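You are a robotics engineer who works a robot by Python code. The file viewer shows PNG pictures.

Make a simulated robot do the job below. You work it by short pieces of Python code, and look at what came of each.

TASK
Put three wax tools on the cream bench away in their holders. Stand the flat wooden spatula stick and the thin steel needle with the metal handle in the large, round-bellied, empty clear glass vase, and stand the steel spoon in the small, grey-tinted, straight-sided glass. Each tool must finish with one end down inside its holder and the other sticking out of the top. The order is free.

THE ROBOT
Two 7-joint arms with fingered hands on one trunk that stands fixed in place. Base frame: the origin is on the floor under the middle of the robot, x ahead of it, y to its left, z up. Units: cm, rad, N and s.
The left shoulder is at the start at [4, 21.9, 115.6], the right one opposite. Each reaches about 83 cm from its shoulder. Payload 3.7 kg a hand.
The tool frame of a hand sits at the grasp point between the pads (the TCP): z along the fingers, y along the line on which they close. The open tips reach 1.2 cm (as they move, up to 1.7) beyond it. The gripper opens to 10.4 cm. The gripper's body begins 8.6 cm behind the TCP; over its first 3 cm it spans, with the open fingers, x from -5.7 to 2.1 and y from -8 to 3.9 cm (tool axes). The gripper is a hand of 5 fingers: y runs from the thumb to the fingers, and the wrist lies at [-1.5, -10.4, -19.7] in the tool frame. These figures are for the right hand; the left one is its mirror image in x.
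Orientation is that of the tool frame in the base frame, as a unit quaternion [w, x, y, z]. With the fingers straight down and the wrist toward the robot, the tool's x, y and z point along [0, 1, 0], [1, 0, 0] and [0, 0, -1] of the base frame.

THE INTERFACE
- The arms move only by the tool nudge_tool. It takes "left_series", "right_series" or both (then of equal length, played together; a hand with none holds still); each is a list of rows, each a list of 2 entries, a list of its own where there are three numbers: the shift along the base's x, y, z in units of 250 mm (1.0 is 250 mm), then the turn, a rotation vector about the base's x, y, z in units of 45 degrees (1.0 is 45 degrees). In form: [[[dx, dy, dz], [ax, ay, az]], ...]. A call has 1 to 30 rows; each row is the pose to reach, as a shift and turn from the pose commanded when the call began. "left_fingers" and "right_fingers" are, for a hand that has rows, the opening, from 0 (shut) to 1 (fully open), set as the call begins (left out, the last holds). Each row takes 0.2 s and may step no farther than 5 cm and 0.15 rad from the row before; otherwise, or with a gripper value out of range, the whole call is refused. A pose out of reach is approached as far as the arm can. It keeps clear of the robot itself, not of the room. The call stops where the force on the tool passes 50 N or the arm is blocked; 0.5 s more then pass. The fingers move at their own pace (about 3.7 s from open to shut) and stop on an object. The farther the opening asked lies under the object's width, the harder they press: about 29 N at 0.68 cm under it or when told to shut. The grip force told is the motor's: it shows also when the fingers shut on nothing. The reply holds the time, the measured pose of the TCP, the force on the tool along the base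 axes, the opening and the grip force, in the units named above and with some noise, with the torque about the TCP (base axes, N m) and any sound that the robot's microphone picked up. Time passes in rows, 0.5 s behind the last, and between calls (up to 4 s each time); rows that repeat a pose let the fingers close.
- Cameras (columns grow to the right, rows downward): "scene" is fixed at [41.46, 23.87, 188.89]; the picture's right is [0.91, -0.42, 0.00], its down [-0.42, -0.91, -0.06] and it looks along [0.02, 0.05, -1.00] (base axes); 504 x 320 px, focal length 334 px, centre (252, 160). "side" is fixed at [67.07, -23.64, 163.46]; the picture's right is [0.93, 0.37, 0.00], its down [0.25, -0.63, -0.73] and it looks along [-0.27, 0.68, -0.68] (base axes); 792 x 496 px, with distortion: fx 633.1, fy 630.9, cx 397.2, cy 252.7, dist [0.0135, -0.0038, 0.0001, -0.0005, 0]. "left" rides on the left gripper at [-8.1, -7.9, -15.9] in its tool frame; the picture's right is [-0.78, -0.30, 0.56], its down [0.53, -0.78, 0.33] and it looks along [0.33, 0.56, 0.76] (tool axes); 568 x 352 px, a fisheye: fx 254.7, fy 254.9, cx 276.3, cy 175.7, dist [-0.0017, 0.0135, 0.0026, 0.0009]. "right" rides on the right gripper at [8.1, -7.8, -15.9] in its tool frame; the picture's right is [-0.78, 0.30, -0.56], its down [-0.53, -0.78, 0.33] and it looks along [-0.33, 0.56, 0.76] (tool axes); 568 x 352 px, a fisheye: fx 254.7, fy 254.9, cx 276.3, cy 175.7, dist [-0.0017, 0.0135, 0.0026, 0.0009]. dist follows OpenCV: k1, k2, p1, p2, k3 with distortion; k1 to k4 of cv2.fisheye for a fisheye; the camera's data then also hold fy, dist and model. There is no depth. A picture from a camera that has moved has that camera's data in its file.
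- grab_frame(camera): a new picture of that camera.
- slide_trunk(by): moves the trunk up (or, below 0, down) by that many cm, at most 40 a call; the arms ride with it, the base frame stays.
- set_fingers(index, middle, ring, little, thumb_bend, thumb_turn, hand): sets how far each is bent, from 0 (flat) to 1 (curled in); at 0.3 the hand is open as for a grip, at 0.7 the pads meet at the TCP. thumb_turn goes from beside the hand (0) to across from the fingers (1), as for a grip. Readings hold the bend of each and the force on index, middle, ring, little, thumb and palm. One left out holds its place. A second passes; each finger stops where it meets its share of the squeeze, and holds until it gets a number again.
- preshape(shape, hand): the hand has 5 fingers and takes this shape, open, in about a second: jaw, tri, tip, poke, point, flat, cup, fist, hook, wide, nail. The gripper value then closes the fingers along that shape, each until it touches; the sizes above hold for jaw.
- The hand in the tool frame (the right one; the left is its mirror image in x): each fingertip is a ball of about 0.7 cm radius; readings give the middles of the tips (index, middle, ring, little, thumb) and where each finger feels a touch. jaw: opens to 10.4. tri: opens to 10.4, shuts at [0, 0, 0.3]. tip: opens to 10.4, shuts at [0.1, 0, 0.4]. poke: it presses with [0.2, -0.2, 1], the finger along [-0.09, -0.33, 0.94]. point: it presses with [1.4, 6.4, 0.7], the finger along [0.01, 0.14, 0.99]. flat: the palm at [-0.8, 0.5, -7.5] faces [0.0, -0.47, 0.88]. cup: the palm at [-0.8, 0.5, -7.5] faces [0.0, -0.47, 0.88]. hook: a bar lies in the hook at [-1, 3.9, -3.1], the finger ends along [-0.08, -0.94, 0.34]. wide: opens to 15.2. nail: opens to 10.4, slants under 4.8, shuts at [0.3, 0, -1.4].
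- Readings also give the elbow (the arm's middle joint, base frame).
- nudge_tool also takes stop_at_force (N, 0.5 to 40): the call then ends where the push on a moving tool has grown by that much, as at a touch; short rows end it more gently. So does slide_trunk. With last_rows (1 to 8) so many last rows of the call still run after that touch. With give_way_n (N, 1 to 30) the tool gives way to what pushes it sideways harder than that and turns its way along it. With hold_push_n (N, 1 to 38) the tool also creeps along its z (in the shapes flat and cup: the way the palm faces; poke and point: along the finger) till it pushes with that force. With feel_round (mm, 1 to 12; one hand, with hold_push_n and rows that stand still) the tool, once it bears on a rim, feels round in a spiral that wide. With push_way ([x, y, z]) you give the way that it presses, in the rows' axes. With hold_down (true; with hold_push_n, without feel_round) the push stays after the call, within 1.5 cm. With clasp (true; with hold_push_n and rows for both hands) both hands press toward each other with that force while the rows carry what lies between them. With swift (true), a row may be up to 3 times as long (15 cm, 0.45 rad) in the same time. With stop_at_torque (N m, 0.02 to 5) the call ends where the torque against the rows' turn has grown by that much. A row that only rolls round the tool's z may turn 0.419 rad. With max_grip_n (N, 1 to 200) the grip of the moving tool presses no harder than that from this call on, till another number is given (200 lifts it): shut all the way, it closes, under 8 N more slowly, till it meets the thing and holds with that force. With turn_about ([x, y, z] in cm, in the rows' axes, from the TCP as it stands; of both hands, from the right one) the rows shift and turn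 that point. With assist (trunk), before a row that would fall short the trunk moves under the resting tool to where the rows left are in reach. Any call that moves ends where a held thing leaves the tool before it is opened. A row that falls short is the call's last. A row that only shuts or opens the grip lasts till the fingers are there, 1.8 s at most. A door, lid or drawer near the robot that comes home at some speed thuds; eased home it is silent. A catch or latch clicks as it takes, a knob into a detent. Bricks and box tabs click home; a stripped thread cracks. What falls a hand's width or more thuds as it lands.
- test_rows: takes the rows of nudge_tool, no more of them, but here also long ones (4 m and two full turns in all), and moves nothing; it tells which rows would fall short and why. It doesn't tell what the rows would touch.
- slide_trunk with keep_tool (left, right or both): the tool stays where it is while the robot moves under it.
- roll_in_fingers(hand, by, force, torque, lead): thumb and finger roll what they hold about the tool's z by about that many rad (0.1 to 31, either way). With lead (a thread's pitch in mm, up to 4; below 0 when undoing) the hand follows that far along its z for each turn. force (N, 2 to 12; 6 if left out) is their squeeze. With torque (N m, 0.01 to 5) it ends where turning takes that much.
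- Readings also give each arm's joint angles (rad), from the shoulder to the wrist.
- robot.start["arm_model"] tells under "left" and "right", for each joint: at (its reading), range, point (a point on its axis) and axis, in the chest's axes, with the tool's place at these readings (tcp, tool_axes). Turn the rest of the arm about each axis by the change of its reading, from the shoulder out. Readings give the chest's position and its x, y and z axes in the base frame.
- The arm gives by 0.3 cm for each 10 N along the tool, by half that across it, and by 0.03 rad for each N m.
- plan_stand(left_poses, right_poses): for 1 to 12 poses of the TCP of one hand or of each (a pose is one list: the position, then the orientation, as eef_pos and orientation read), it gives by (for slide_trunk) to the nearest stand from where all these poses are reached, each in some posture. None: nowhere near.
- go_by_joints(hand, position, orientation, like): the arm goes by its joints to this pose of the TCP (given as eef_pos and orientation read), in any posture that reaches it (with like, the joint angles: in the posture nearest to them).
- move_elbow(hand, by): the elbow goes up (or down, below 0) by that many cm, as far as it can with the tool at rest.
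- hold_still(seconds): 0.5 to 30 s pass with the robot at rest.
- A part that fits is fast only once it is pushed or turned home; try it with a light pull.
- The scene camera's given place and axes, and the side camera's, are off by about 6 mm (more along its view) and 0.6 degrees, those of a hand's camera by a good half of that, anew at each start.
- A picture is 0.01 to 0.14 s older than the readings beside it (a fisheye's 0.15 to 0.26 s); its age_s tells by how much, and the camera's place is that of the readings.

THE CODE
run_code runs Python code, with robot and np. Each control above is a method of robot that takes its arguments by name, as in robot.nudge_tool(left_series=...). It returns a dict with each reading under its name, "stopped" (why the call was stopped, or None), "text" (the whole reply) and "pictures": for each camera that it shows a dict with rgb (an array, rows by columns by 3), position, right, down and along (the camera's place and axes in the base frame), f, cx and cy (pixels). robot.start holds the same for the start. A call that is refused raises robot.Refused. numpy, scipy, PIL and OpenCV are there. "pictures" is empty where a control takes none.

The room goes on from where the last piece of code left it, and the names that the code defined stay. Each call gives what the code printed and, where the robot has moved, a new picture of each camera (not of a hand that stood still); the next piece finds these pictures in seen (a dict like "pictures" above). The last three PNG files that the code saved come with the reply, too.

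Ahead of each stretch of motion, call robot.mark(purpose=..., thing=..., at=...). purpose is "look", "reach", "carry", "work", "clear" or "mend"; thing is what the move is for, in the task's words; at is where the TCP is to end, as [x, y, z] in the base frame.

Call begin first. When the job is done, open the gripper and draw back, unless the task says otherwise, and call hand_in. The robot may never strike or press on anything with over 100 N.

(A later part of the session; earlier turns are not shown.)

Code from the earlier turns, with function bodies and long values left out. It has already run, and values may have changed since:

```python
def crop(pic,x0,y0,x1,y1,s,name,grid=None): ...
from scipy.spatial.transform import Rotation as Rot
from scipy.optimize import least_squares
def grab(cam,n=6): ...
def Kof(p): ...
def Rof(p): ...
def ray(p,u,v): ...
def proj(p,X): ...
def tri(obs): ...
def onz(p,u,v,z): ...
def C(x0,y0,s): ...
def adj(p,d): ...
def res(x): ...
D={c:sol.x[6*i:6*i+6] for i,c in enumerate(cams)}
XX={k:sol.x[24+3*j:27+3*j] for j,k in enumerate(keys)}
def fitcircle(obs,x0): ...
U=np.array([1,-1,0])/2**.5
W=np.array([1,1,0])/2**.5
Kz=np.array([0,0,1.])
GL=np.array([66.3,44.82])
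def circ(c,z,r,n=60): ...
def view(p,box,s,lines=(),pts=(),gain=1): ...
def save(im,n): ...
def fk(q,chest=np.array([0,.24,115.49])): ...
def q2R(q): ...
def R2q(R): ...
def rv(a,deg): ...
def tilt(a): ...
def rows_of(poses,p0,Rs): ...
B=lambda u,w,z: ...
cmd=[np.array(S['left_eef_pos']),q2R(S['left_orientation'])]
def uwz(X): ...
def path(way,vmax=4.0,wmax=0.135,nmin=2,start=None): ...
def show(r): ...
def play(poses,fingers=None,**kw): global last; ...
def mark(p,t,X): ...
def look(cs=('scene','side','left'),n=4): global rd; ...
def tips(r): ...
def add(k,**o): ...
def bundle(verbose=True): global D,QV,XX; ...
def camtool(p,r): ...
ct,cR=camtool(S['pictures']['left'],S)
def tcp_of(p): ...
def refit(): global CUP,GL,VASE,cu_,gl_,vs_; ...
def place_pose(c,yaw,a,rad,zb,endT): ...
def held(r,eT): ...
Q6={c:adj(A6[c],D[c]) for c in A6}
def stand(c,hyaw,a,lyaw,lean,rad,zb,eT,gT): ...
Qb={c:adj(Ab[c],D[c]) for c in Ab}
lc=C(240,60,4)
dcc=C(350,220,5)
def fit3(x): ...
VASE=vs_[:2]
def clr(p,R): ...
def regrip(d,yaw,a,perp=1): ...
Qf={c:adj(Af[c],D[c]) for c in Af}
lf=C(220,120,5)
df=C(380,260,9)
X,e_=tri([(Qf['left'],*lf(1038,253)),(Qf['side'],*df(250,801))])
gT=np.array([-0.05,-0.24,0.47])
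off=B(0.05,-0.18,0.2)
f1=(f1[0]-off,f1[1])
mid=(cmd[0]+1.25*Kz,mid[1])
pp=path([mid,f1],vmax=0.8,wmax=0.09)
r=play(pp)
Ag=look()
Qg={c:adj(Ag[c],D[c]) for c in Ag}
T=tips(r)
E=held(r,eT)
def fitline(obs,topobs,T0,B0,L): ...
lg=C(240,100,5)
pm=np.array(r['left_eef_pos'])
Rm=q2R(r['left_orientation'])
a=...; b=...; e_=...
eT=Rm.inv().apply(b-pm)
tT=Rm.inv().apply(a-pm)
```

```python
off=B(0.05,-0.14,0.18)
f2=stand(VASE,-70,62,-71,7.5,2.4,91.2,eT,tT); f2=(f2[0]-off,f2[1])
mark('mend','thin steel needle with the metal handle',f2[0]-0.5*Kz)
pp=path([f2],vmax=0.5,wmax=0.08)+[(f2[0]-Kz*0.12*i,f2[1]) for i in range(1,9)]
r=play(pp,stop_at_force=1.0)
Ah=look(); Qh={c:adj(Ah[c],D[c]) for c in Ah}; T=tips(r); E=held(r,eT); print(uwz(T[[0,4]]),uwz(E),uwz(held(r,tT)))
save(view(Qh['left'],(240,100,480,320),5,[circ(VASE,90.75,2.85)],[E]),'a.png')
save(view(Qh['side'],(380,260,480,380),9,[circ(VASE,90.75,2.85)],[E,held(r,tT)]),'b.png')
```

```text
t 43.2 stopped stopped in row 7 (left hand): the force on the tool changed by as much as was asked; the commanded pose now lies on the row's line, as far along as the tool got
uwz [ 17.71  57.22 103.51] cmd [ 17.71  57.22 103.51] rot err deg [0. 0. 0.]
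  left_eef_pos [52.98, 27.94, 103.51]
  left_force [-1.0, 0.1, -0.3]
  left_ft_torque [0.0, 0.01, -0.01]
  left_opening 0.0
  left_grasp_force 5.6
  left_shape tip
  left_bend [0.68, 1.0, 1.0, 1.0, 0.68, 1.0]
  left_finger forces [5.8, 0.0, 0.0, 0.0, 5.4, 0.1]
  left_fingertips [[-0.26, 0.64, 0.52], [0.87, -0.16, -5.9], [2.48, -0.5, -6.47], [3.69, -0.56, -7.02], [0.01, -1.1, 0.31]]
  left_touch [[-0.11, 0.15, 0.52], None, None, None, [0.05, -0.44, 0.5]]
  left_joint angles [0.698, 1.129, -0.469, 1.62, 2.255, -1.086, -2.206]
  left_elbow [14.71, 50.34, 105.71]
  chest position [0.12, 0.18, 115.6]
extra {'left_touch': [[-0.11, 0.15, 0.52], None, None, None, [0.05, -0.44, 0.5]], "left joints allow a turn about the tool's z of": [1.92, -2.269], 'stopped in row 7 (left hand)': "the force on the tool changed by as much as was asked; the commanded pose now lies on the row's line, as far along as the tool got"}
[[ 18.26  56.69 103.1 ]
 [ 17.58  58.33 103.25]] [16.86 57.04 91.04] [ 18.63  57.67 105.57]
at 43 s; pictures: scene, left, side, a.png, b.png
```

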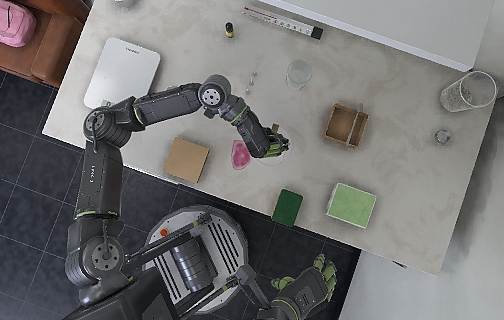

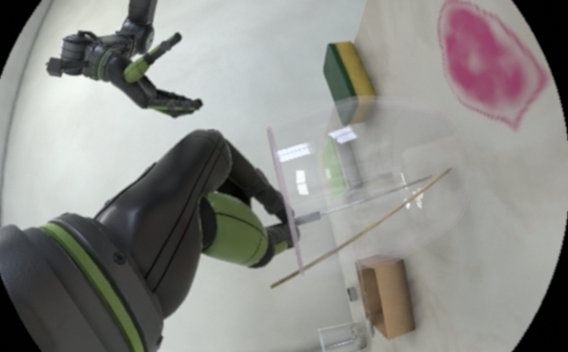

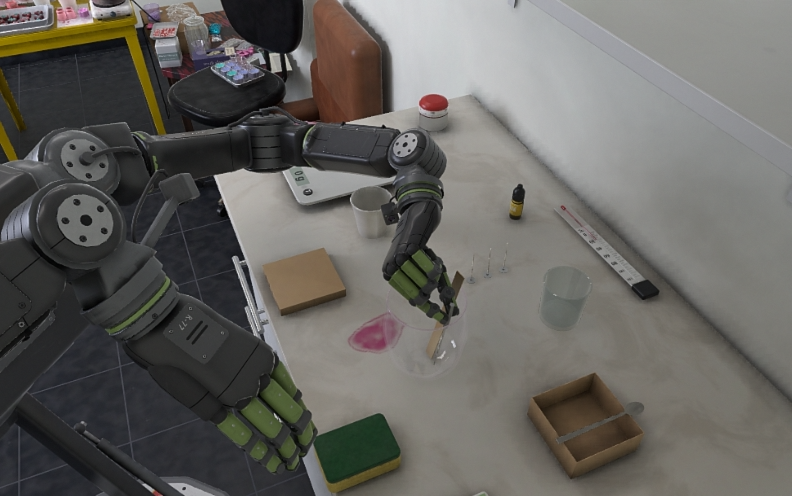

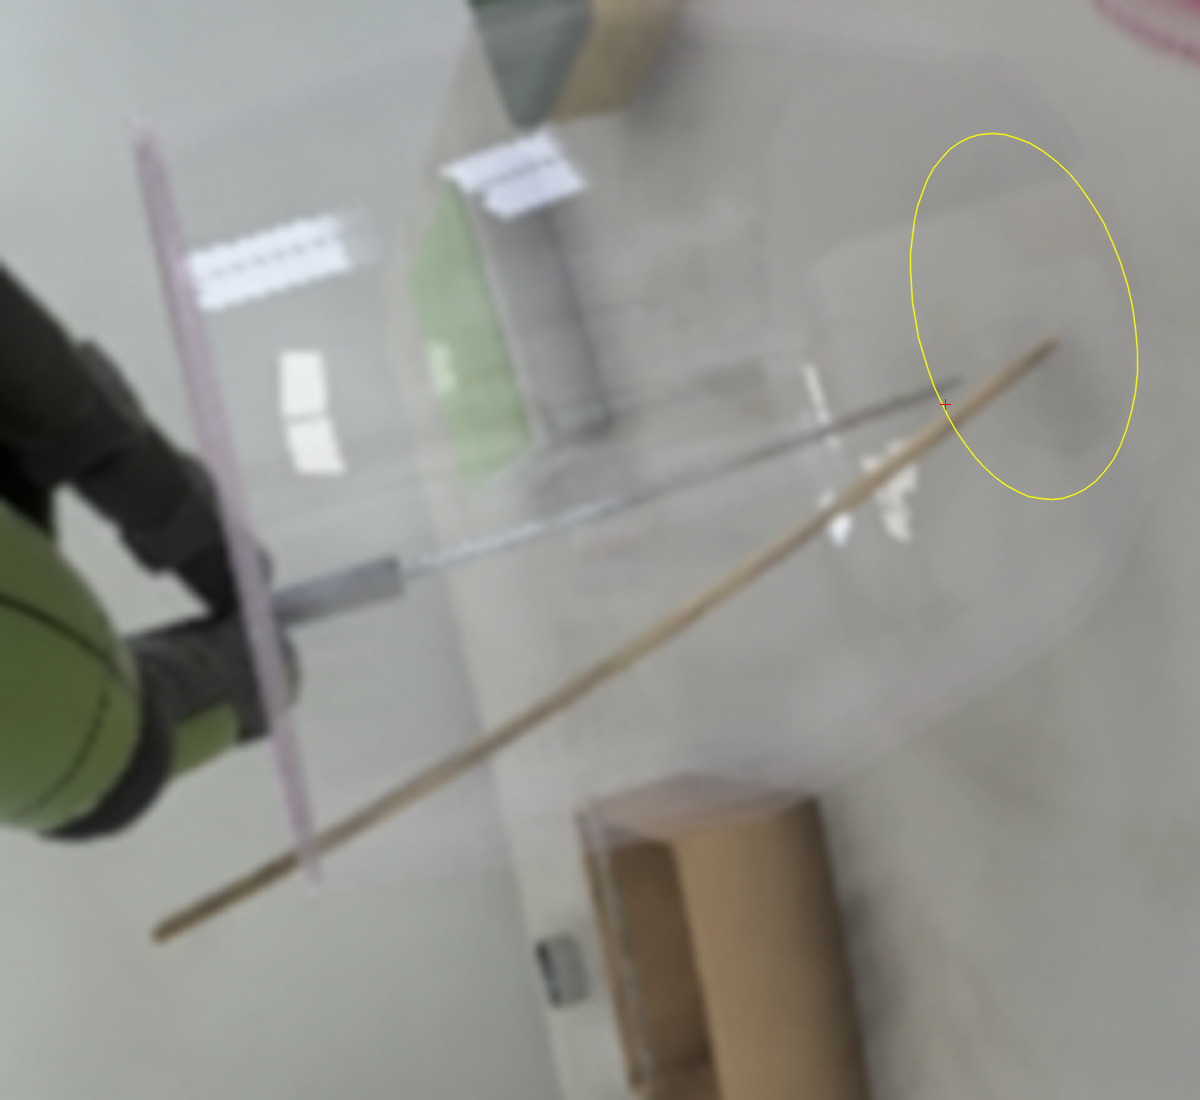

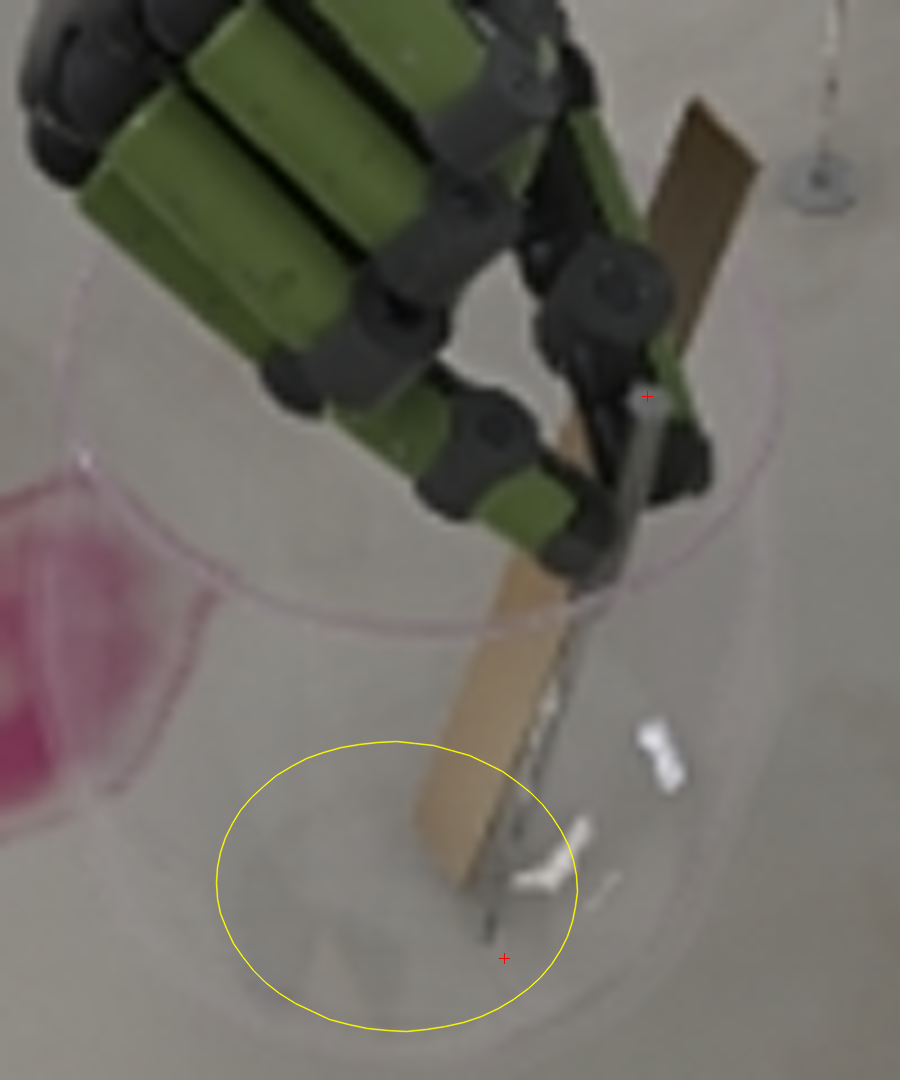

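```python
X,e_=tri([(Qh['left'],*lg(961,381)),(Qh['side'],*df(486,945))]); print('now',uwz(X),e_,np.linalg.norm(X[:2]-VASE))
a,b,e_=fitline([(Qh['left'],lg(*x)) for x in [(300,603),(400,576),(600,509),(800,440),(950,385)]]+[(Qh['side'],df(*x)) for x in [(604,575),(560,715),(520,830),(490,930)]],[(Qh['side'],df(649,399))],held(r,tT),E,14.65)
print(uwz(a),uwz(b),e_)
X1,e_=tri([(Qb['left'],*lc(808,381)),(Qb['side'],*dcc(408,714))]); print('first try',uwz(X1),e_,np.linalg.norm(X1[:2]-VASE))
X2,e_=tri([(Qh['left'],*lg(1056,342)),(Qh['side'],*df(413,828))]); print('stick corner',uwz(X2),e_,np.linalg.norm(X2[:2]-VASE))
print(uwz(np.r_[VASE,0]))
save(np.hstack([view(Qh['left'],(370,85,490,255),6,gain=7),view(Qh['left'],(370,85,490,255),6,[circ(VASE,90.75,2.85),circ(VASE,90.1,3),circ(VASE,92,4.3),circ(VASE,95,5.3)],gain=7)]),'a.png')
save(view(Q6['left'],(380,70,490,240),7,gain=7),'b.png')
```

```text
now [16.42 56.85 90.91] [0.08, 0.08] 1.8643698747159412
[ 18.97  57.57 105.88] [16.73 56.79 91.42] [-0.    0.02 -0.03  0.01  0.   -0.    0.06  0.04 -0.03 -0.02  0.    0.04  0.04]
first try [16.05 56.59 90.95] [0.18, 0.18] 1.434667765746716
stick corner [13.79 56.89 90.77] [0.04, 0.04] 1.0932410716249559
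[14.67 56.23  0.  ]
at 43 s; pictures: a.png, b.png
```

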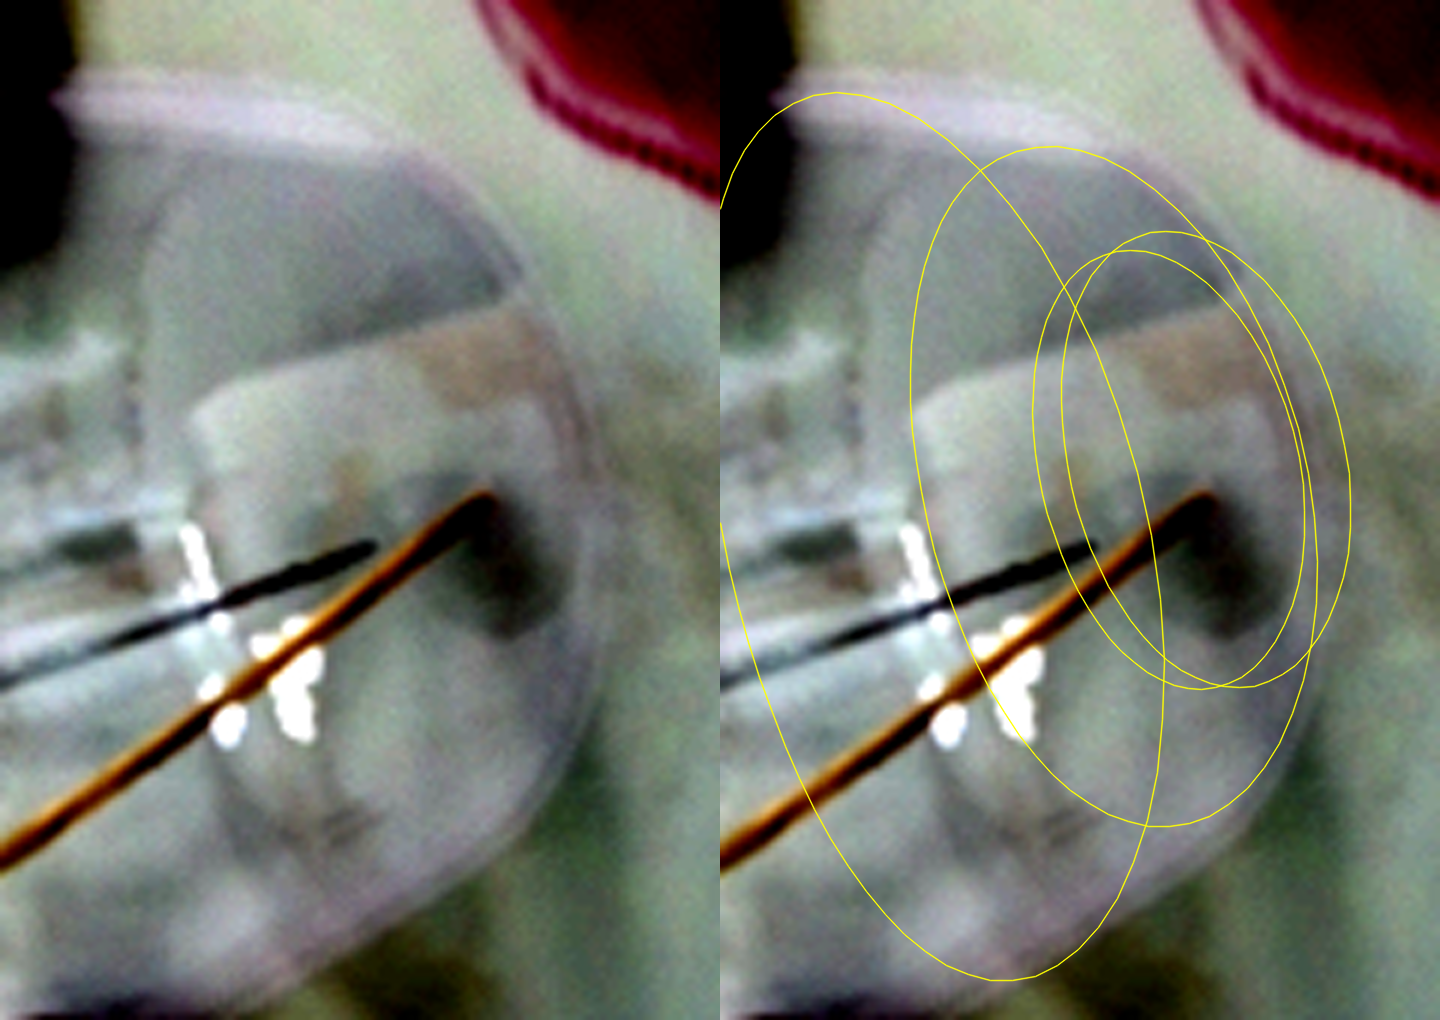

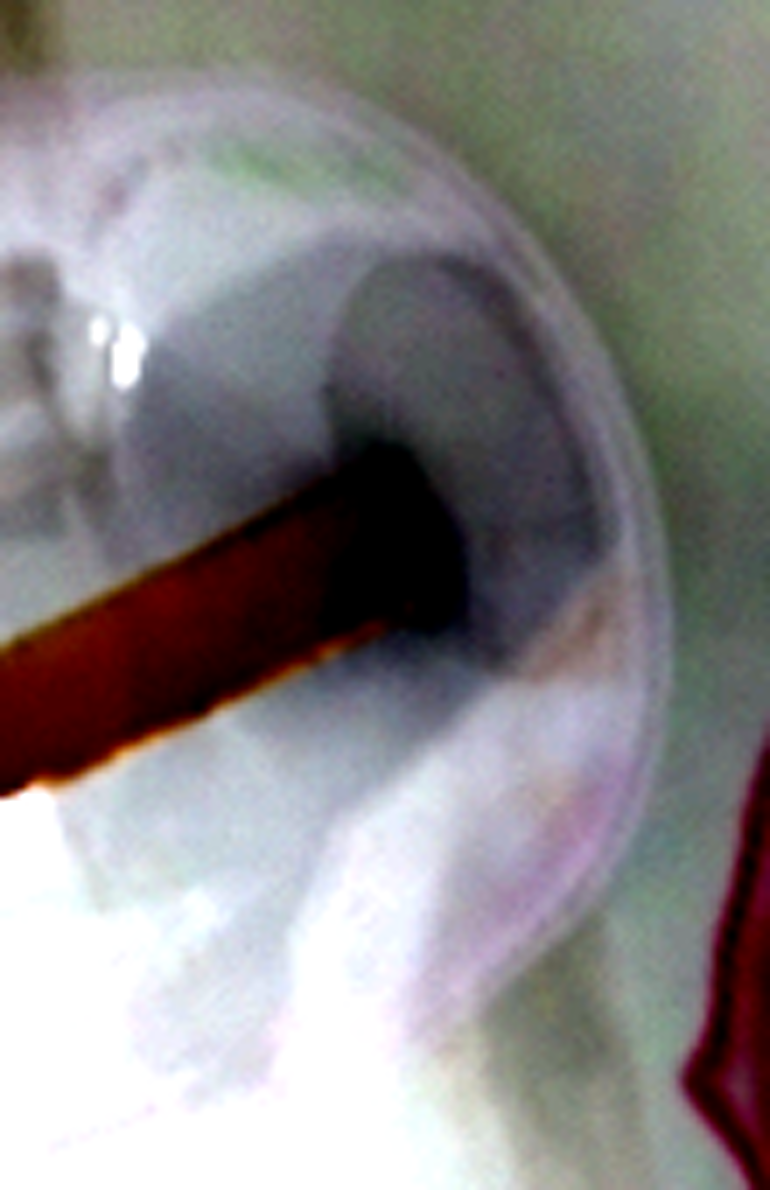

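```python
cmd[:]=[np.r_[f2[0][:2],103.38],f2[1]]
mark('clear','thin steel needle with the metal handle',cmd[0])
r=play([tuple(cmd)]*4,fingers=0.13)
Ai=look(); Qi={c:adj(Ai[c],D[c]) for c in Ai}
save(view(Qi['left'],(240,100,480,320),5,[],[X]),'a.png')
save(view(Qi['side'],(380,260,480,380),9,[],[X]),'b.png')
```

```text
t 45.1 stopped None
uwz [ 17.7   57.23 103.54] cmd [ 17.77  57.32 103.38] rot err deg [-0.15 -0.06 -0.18]
  left_eef_pos [52.98, 27.95, 103.54]
  left_force [-0.5, -0.4, 0.1]
  left_mean force [0.0, 0.01, -0.1]
  left_ft_torque [0.0, 0.03, 0.02]
  left_opening 1.5
  left_grasp_force 0.0
  left_shape tip
  left_bend [0.64, 0.93, 0.95, 0.96, 0.65, 1.0]
  left_finger forces [0.0, 0.1, 0.0, 0.0, 0.0, 0.0]
  left_fingertips [[-0.09, 1.38, 0.32], [0.82, -0.36, -4.66], [2.48, -0.73, -5.59], [3.55, -0.78, -6.12], [-0.03, -1.42, 0.31]]
  left_joint angles [0.698, 1.129, -0.468, 1.621, 2.255, -1.086, -2.206]
  left_elbow [14.71, 50.34, 105.71]
  chest position [0.12, 0.18, 115.6]
extra {'left_mean force': [0.0, 0.01, -0.1], 'right_mean force': [0.18, -0.16, 0.09], "left joints allow a turn about the tool's z of": [1.92, -2.269]}
at 45 s; pictures: scene, left, side, a.png, b.png
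```

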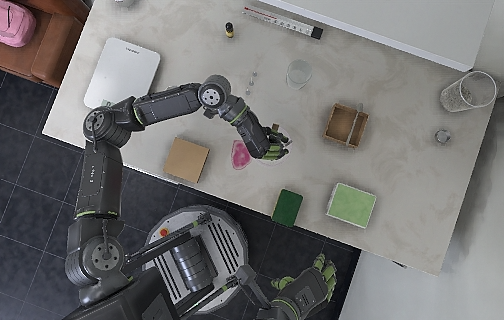

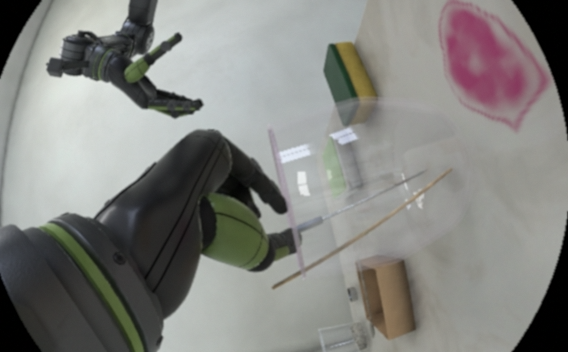

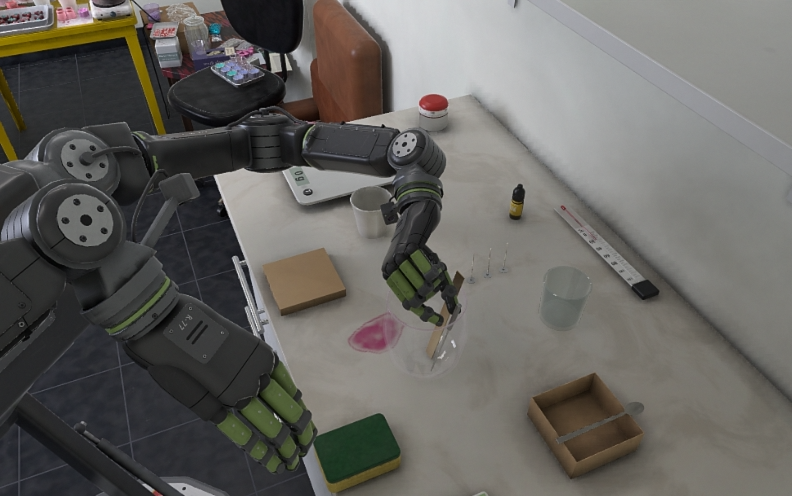

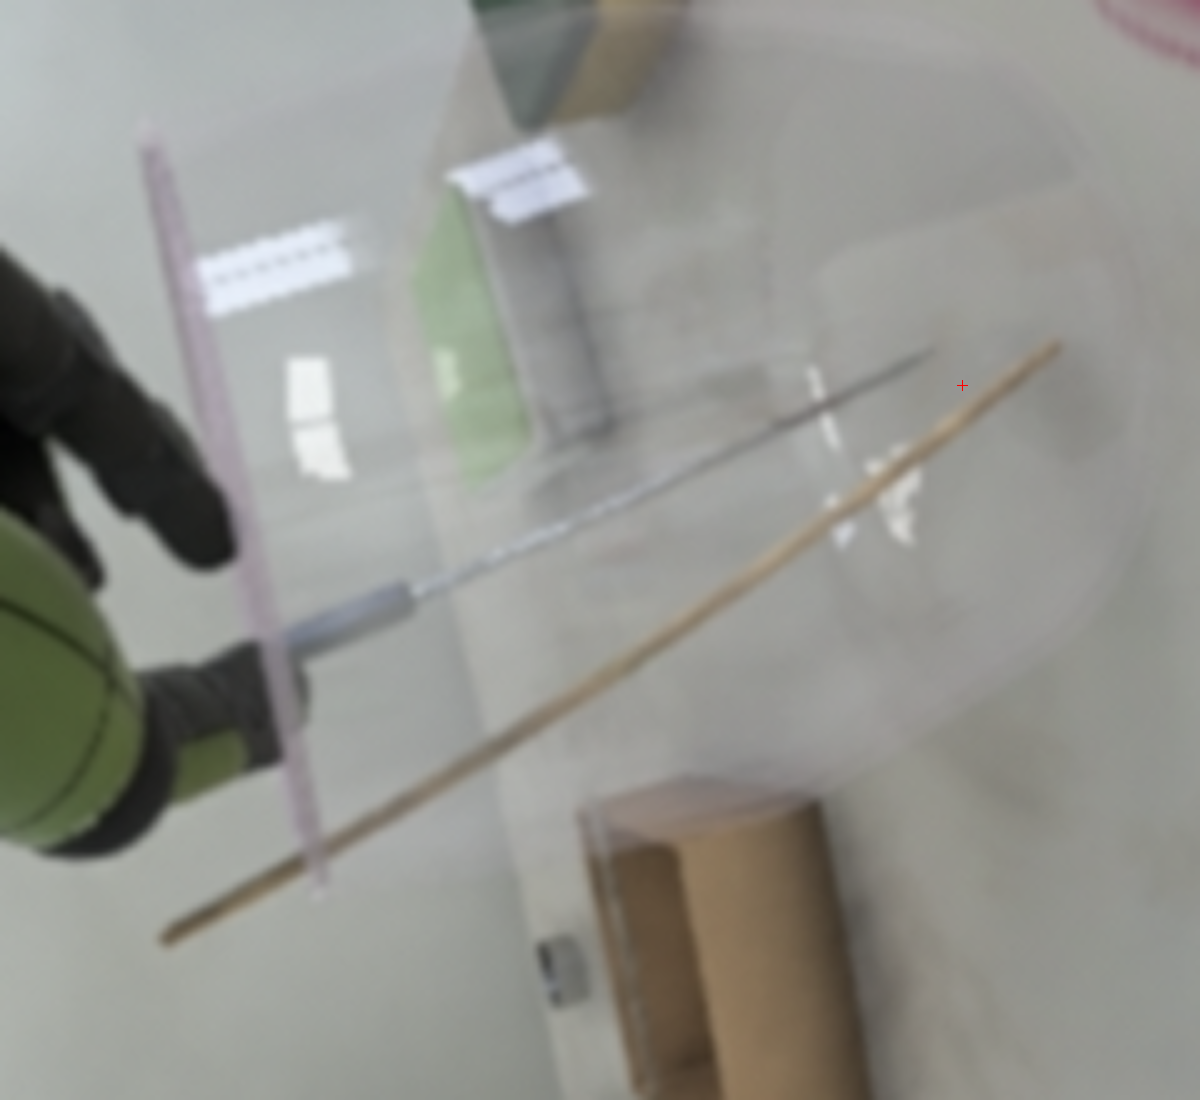

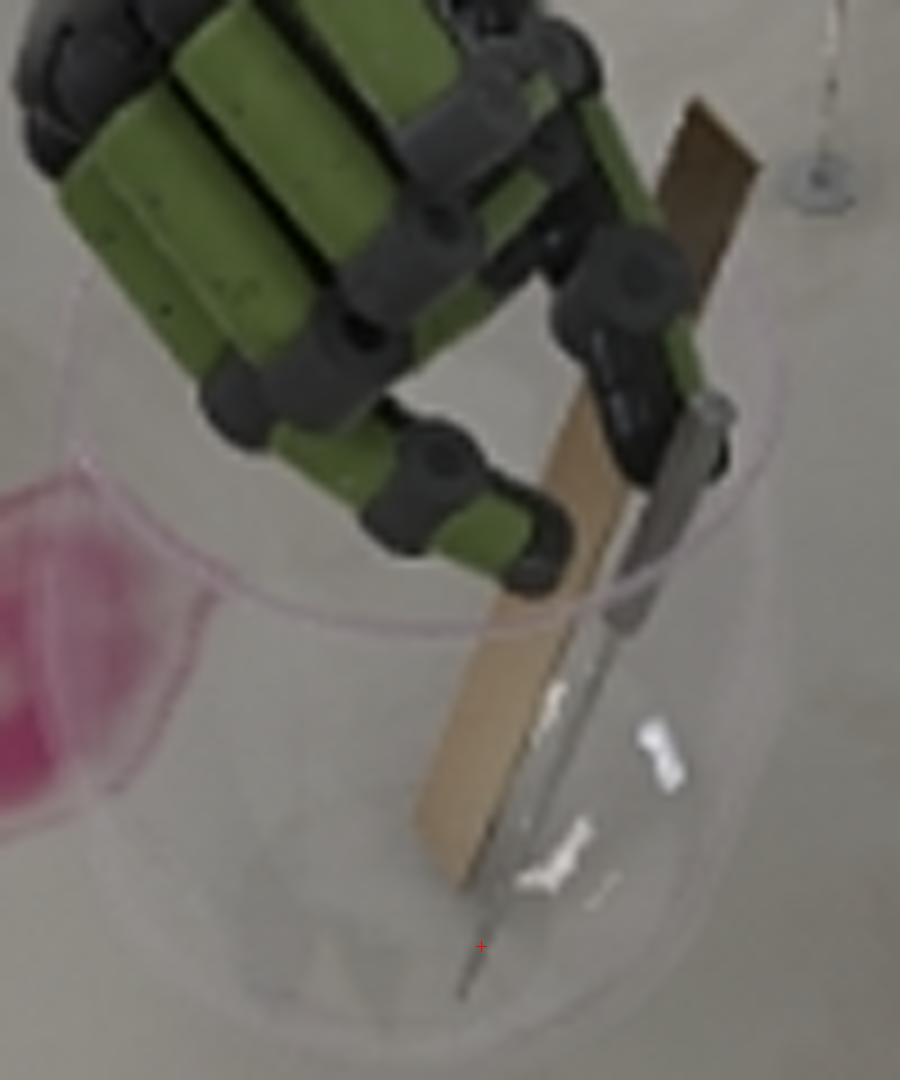

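```python
Xb,e_=tri([(Qi['left'],*lg(935,348)),(Qi['side'],*df(461,998))]); print('tip',uwz(Xb),e_,np.linalg.norm(Xb[:2]-VASE))
Xj,e_=tri([(Qi['left'],*lg(412,598)),(Qi['side'],*df(622,622))]); print('joint',uwz(Xj),e_,np.linalg.norm(Xj-Xb))
d=(Xj-Xb)/np.linalg.norm(Xj-Xb); Xt=Xb+14.65*d; Xr=Xb+d*(103.1-Xb[2])/d[2]
print('top',uwz(Xt),'at rim',uwz(Xr),np.linalg.norm(Xr[:2]-VASE),'lean',np.degrees(np.arccos(d[2])),uwz(d))
T=tips(r); print(uwz(T[[0,4]]),[np.linalg.norm(np.cross(t-Xb,d)) for t in T[[0,4]]])
print(r['pictures'].keys())
save(np.hstack([view(Qi['scene'],(250,115,305,170),16,[],[Xt]),view(Qi['side'],(425,285,480,340),16,[],[Xt,T[4]])]),'a.png')
```

```text
tip [17.09 56.12 90.78] [0.06, 0.06] 2.430220458712587
joint [ 18.41  57.71 100.53] [0.01, 0.01] 9.968913010987047
top [ 19.03  58.45 105.11] at rim [ 18.76  58.12 103.1 ] 4.5095646062129955 lean 11.936280545313089 [0.13 0.16 0.98]
[[ 18.41  56.   103.46]
 [ 17.45  58.62 103.21]] [np.float64(2.1779181962091076), np.float64(1.4050301839994512)]
dict_keys([])
at 45 s; pictures: a.png
```

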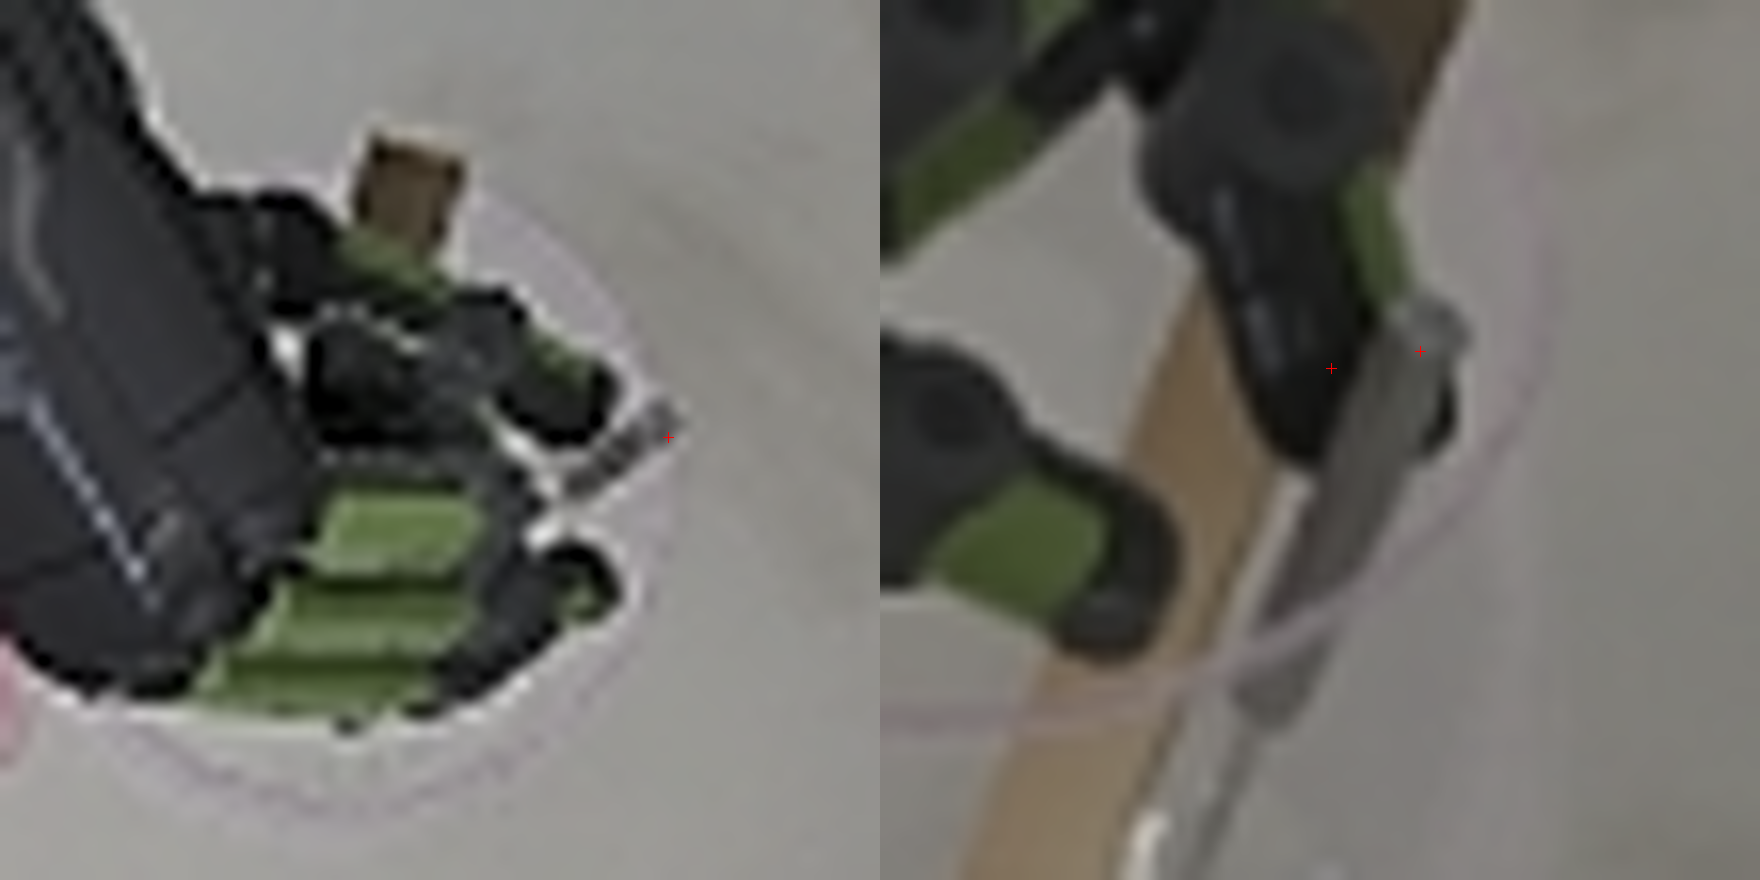

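```python
ndl=np.linspace(Xt+0.2*d,Xt-5*d,25)
Rs_=tilt(23); GS=B(34.88,66.85,94.25); preS=GS+4.2*Kz-0.6*W
c0=cmd[0]
def slerp(Ra,Rb,t): return Rot.from_rotvec((Rb*Ra.inv()).as_rotvec()*t)*Ra
way=[(c0+B(-0.5,-0.6,1.6),cmd[1]),(c0+B(-0.5,-0.9,5.2),slerp(cmd[1],Rs_,0.1)),(B(24,59.5,110),slerp(cmd[1],Rs_,0.5)),(B(33,65,105.5),slerp(cmd[1],Rs_,0.92)),(preS,Rs_)]
pp=path(way,vmax=3.5)
for a,b in pp: print(uwz(a),clr(a,b),'cam',uwz(a+b.apply(ct)),'wrist',uwz(a+b.apply([1.5,-10.4,-19.7])))
sE=Rs_.inv().apply(B(0,10.6,-0.15)); sG=np.array([0,0,.35])
fs=stand(GL,80,-50,-100,17,-1.0,90.9,sE,sG); print(uwz(fs[0]),uwz(fs[1].as_matrix().T))
print(robot.test_rows(left_series=rows_of(pp+[(GS,Rs_),(GS+10*Kz,Rs_),(fs[0]+10*Kz,fs[1]),fs],*cmd))['text'])
```

```text
[ 17.37  56.87 104.38] [1.1  1.06 1.53 0.72] cam [ -2.02  57.92 104.01] wrist [ -2.16  61.73 114.04]
[ 17.22  56.57 106.67] [2.99 2.99 2.81 1.33] cam [ -2.2   57.06 106.54] wrist [ -2.32  61.   116.52]
[ 17.37  56.39 108.78] [4.89 4.93 4.54 2.74] cam [ -1.97  54.71 109.63] wrist [ -2.08  59.15 119.39]
[ 18.51  56.78 109.38] [5.13 5.41 5.15 2.76] cam [ -0.44  52.99 111.33] wrist [ -0.61  57.91 120.85]
[ 20.42  57.66 109.77] [5.35 6.06 5.88 2.96] cam [  2.14  51.88 112.88] wrist [  1.85  57.27 122.15]
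[ 22.6   58.76 109.96] [6.07 7.23 7.05 3.96] cam [  5.27  51.14 114.32] wrist [  4.79  56.97 123.31]
[ 24.61  59.83 109.97] [7.08 8.65 8.34 5.07] cam [  8.49  50.57 115.59] wrist [  7.76  56.79 124.3 ]
[ 26.67  61.03 109.52] [ 8.   10.17  9.63  6.26] cam [ 12.    50.34 116.43] wrist [ 10.96  56.91 124.84]
[ 28.84  62.36 108.65] [ 9.16 11.96 11.07  7.59] cam [ 15.83  50.48 116.84] wrist [ 14.44  57.35 124.97]
[ 31.09  63.77 107.33] [10.49 13.63 12.71  9.08] cam [ 19.93  50.98 116.77] wrist [ 18.14  58.09 124.61]
[ 33.24  65.15 105.11] [11.61 15.   14.32 10.49] cam [ 23.92  51.76 115.66] wrist [ 21.72  59.03 123.23]
[ 34.31  65.86 101.87] [11.48 15.35 14.63 10.55] cam [ 25.95  52.26 112.95] wrist [ 23.54  59.59 120.4 ]
[34.73 66.14 99.6 ] [11.13 15.58 14.64 10.52] cam [ 26.73  52.49 110.86] wrist [ 24.24  59.84 118.27]
[34.88 66.25 98.45] [10.98 15.73 14.68 10.57] cam [ 26.99  52.58 109.78] wrist [ 24.48  59.93 117.17]
[ 16.97  78.54 101.13] [[-0.62  0.11 -0.78]
 [ 0.17  0.98  0.  ]
 [ 0.76 -0.13 -0.63]]
every row is in reach
left fingertips at the last pose, as now bent (base frame): [[68.8, 44.0, 101.0], [64.8, 46.6, 103.5], [63.5, 47.9, 102.7], [62.7, 48.8, 102.3], [66.5, 42.5, 100.9]]
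at 45 s; pictures: scene, side
```

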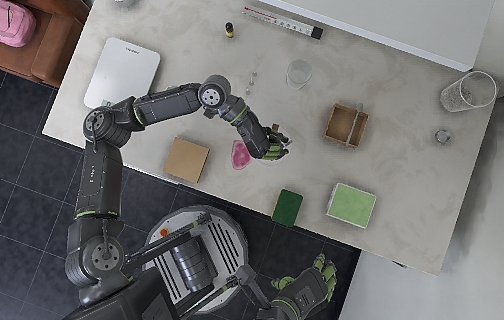

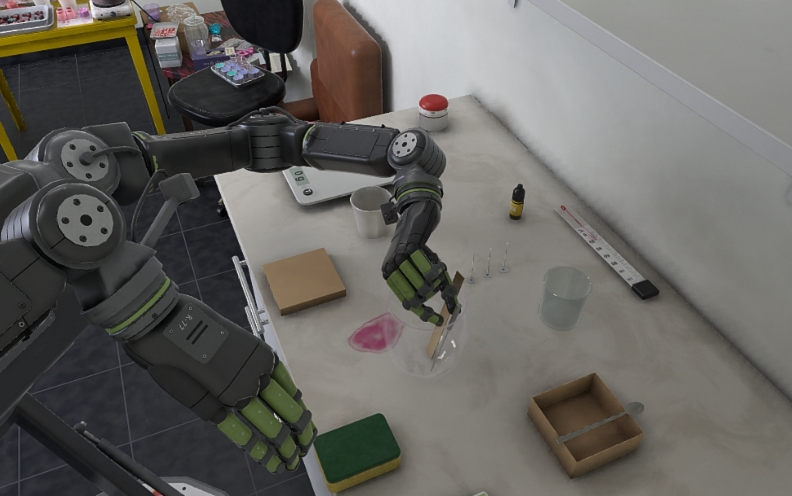

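```python
mark('reach','steel spoon',GS)
r=play(pp)
Aj=look(); Qj={c:adj(Aj[c],D[c]) for c in Aj}; T=tips(r); print(uwz(T[[0,4]]),uwz(r['left_elbow']))
st=[XX[k] for k in('oFR','oBR','oFL','oBL','spEnd','spTip')]
save(view(Qj['left'],(160,130,420,352),5,[],list(T[[0,4]])+st),'a.png')
save(view(Qj['side'],(480,320,670,490),7,[],list(T[[0,4]])+st),'b.png')
Rr=adj(look(('right',))['right'],D['right'])
save(view(Rr,(0,0,240,150),6,[],list(T[[0,4]])+st+[Xb,Xt]),'c.png')
```

```text
t 48.4 stopped None
uwz [34.85 66.06 98.67] cmd [34.88 66.25 98.45] rot err deg [-0.37  0.1   0.19]
  left_eef_pos [71.35, 22.07, 98.67]
  left_force [-0.7, 0.0, -0.2]
  left_ft_torque [0.0, 0.02, -0.02]
  left_opening 1.5
  left_grasp_force 0.1
  left_shape tip
  left_bend [0.64, 0.93, 0.95, 0.96, 0.65, 1.0]
  left_finger forces [0.0, 0.0, 0.1, 0.0, 0.0, 0.0]
  left_fingertips [[-0.09, 1.38, 0.32], [0.82, -0.36, -4.66], [2.48, -0.73, -5.59], [3.55, -0.78, -6.12], [-0.03, -1.42, 0.31]]
  left_joint angles [1.367, 0.483, -1.037, 1.014, 1.082, -1.089, -0.478]
  left_elbow [32.5, 35.29, 111.04]
  chest position [0.4, 0.1, 115.63]
extra {"left joints allow a turn about the tool's z of": [0.524, -2.094]}
[[36.23 66.1  98.34]
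 [33.43 66.14 98.37]] [ -1.97  47.93 111.04]
at 48 s; pictures: scene, left, side, a.png, b.png, c.png
```

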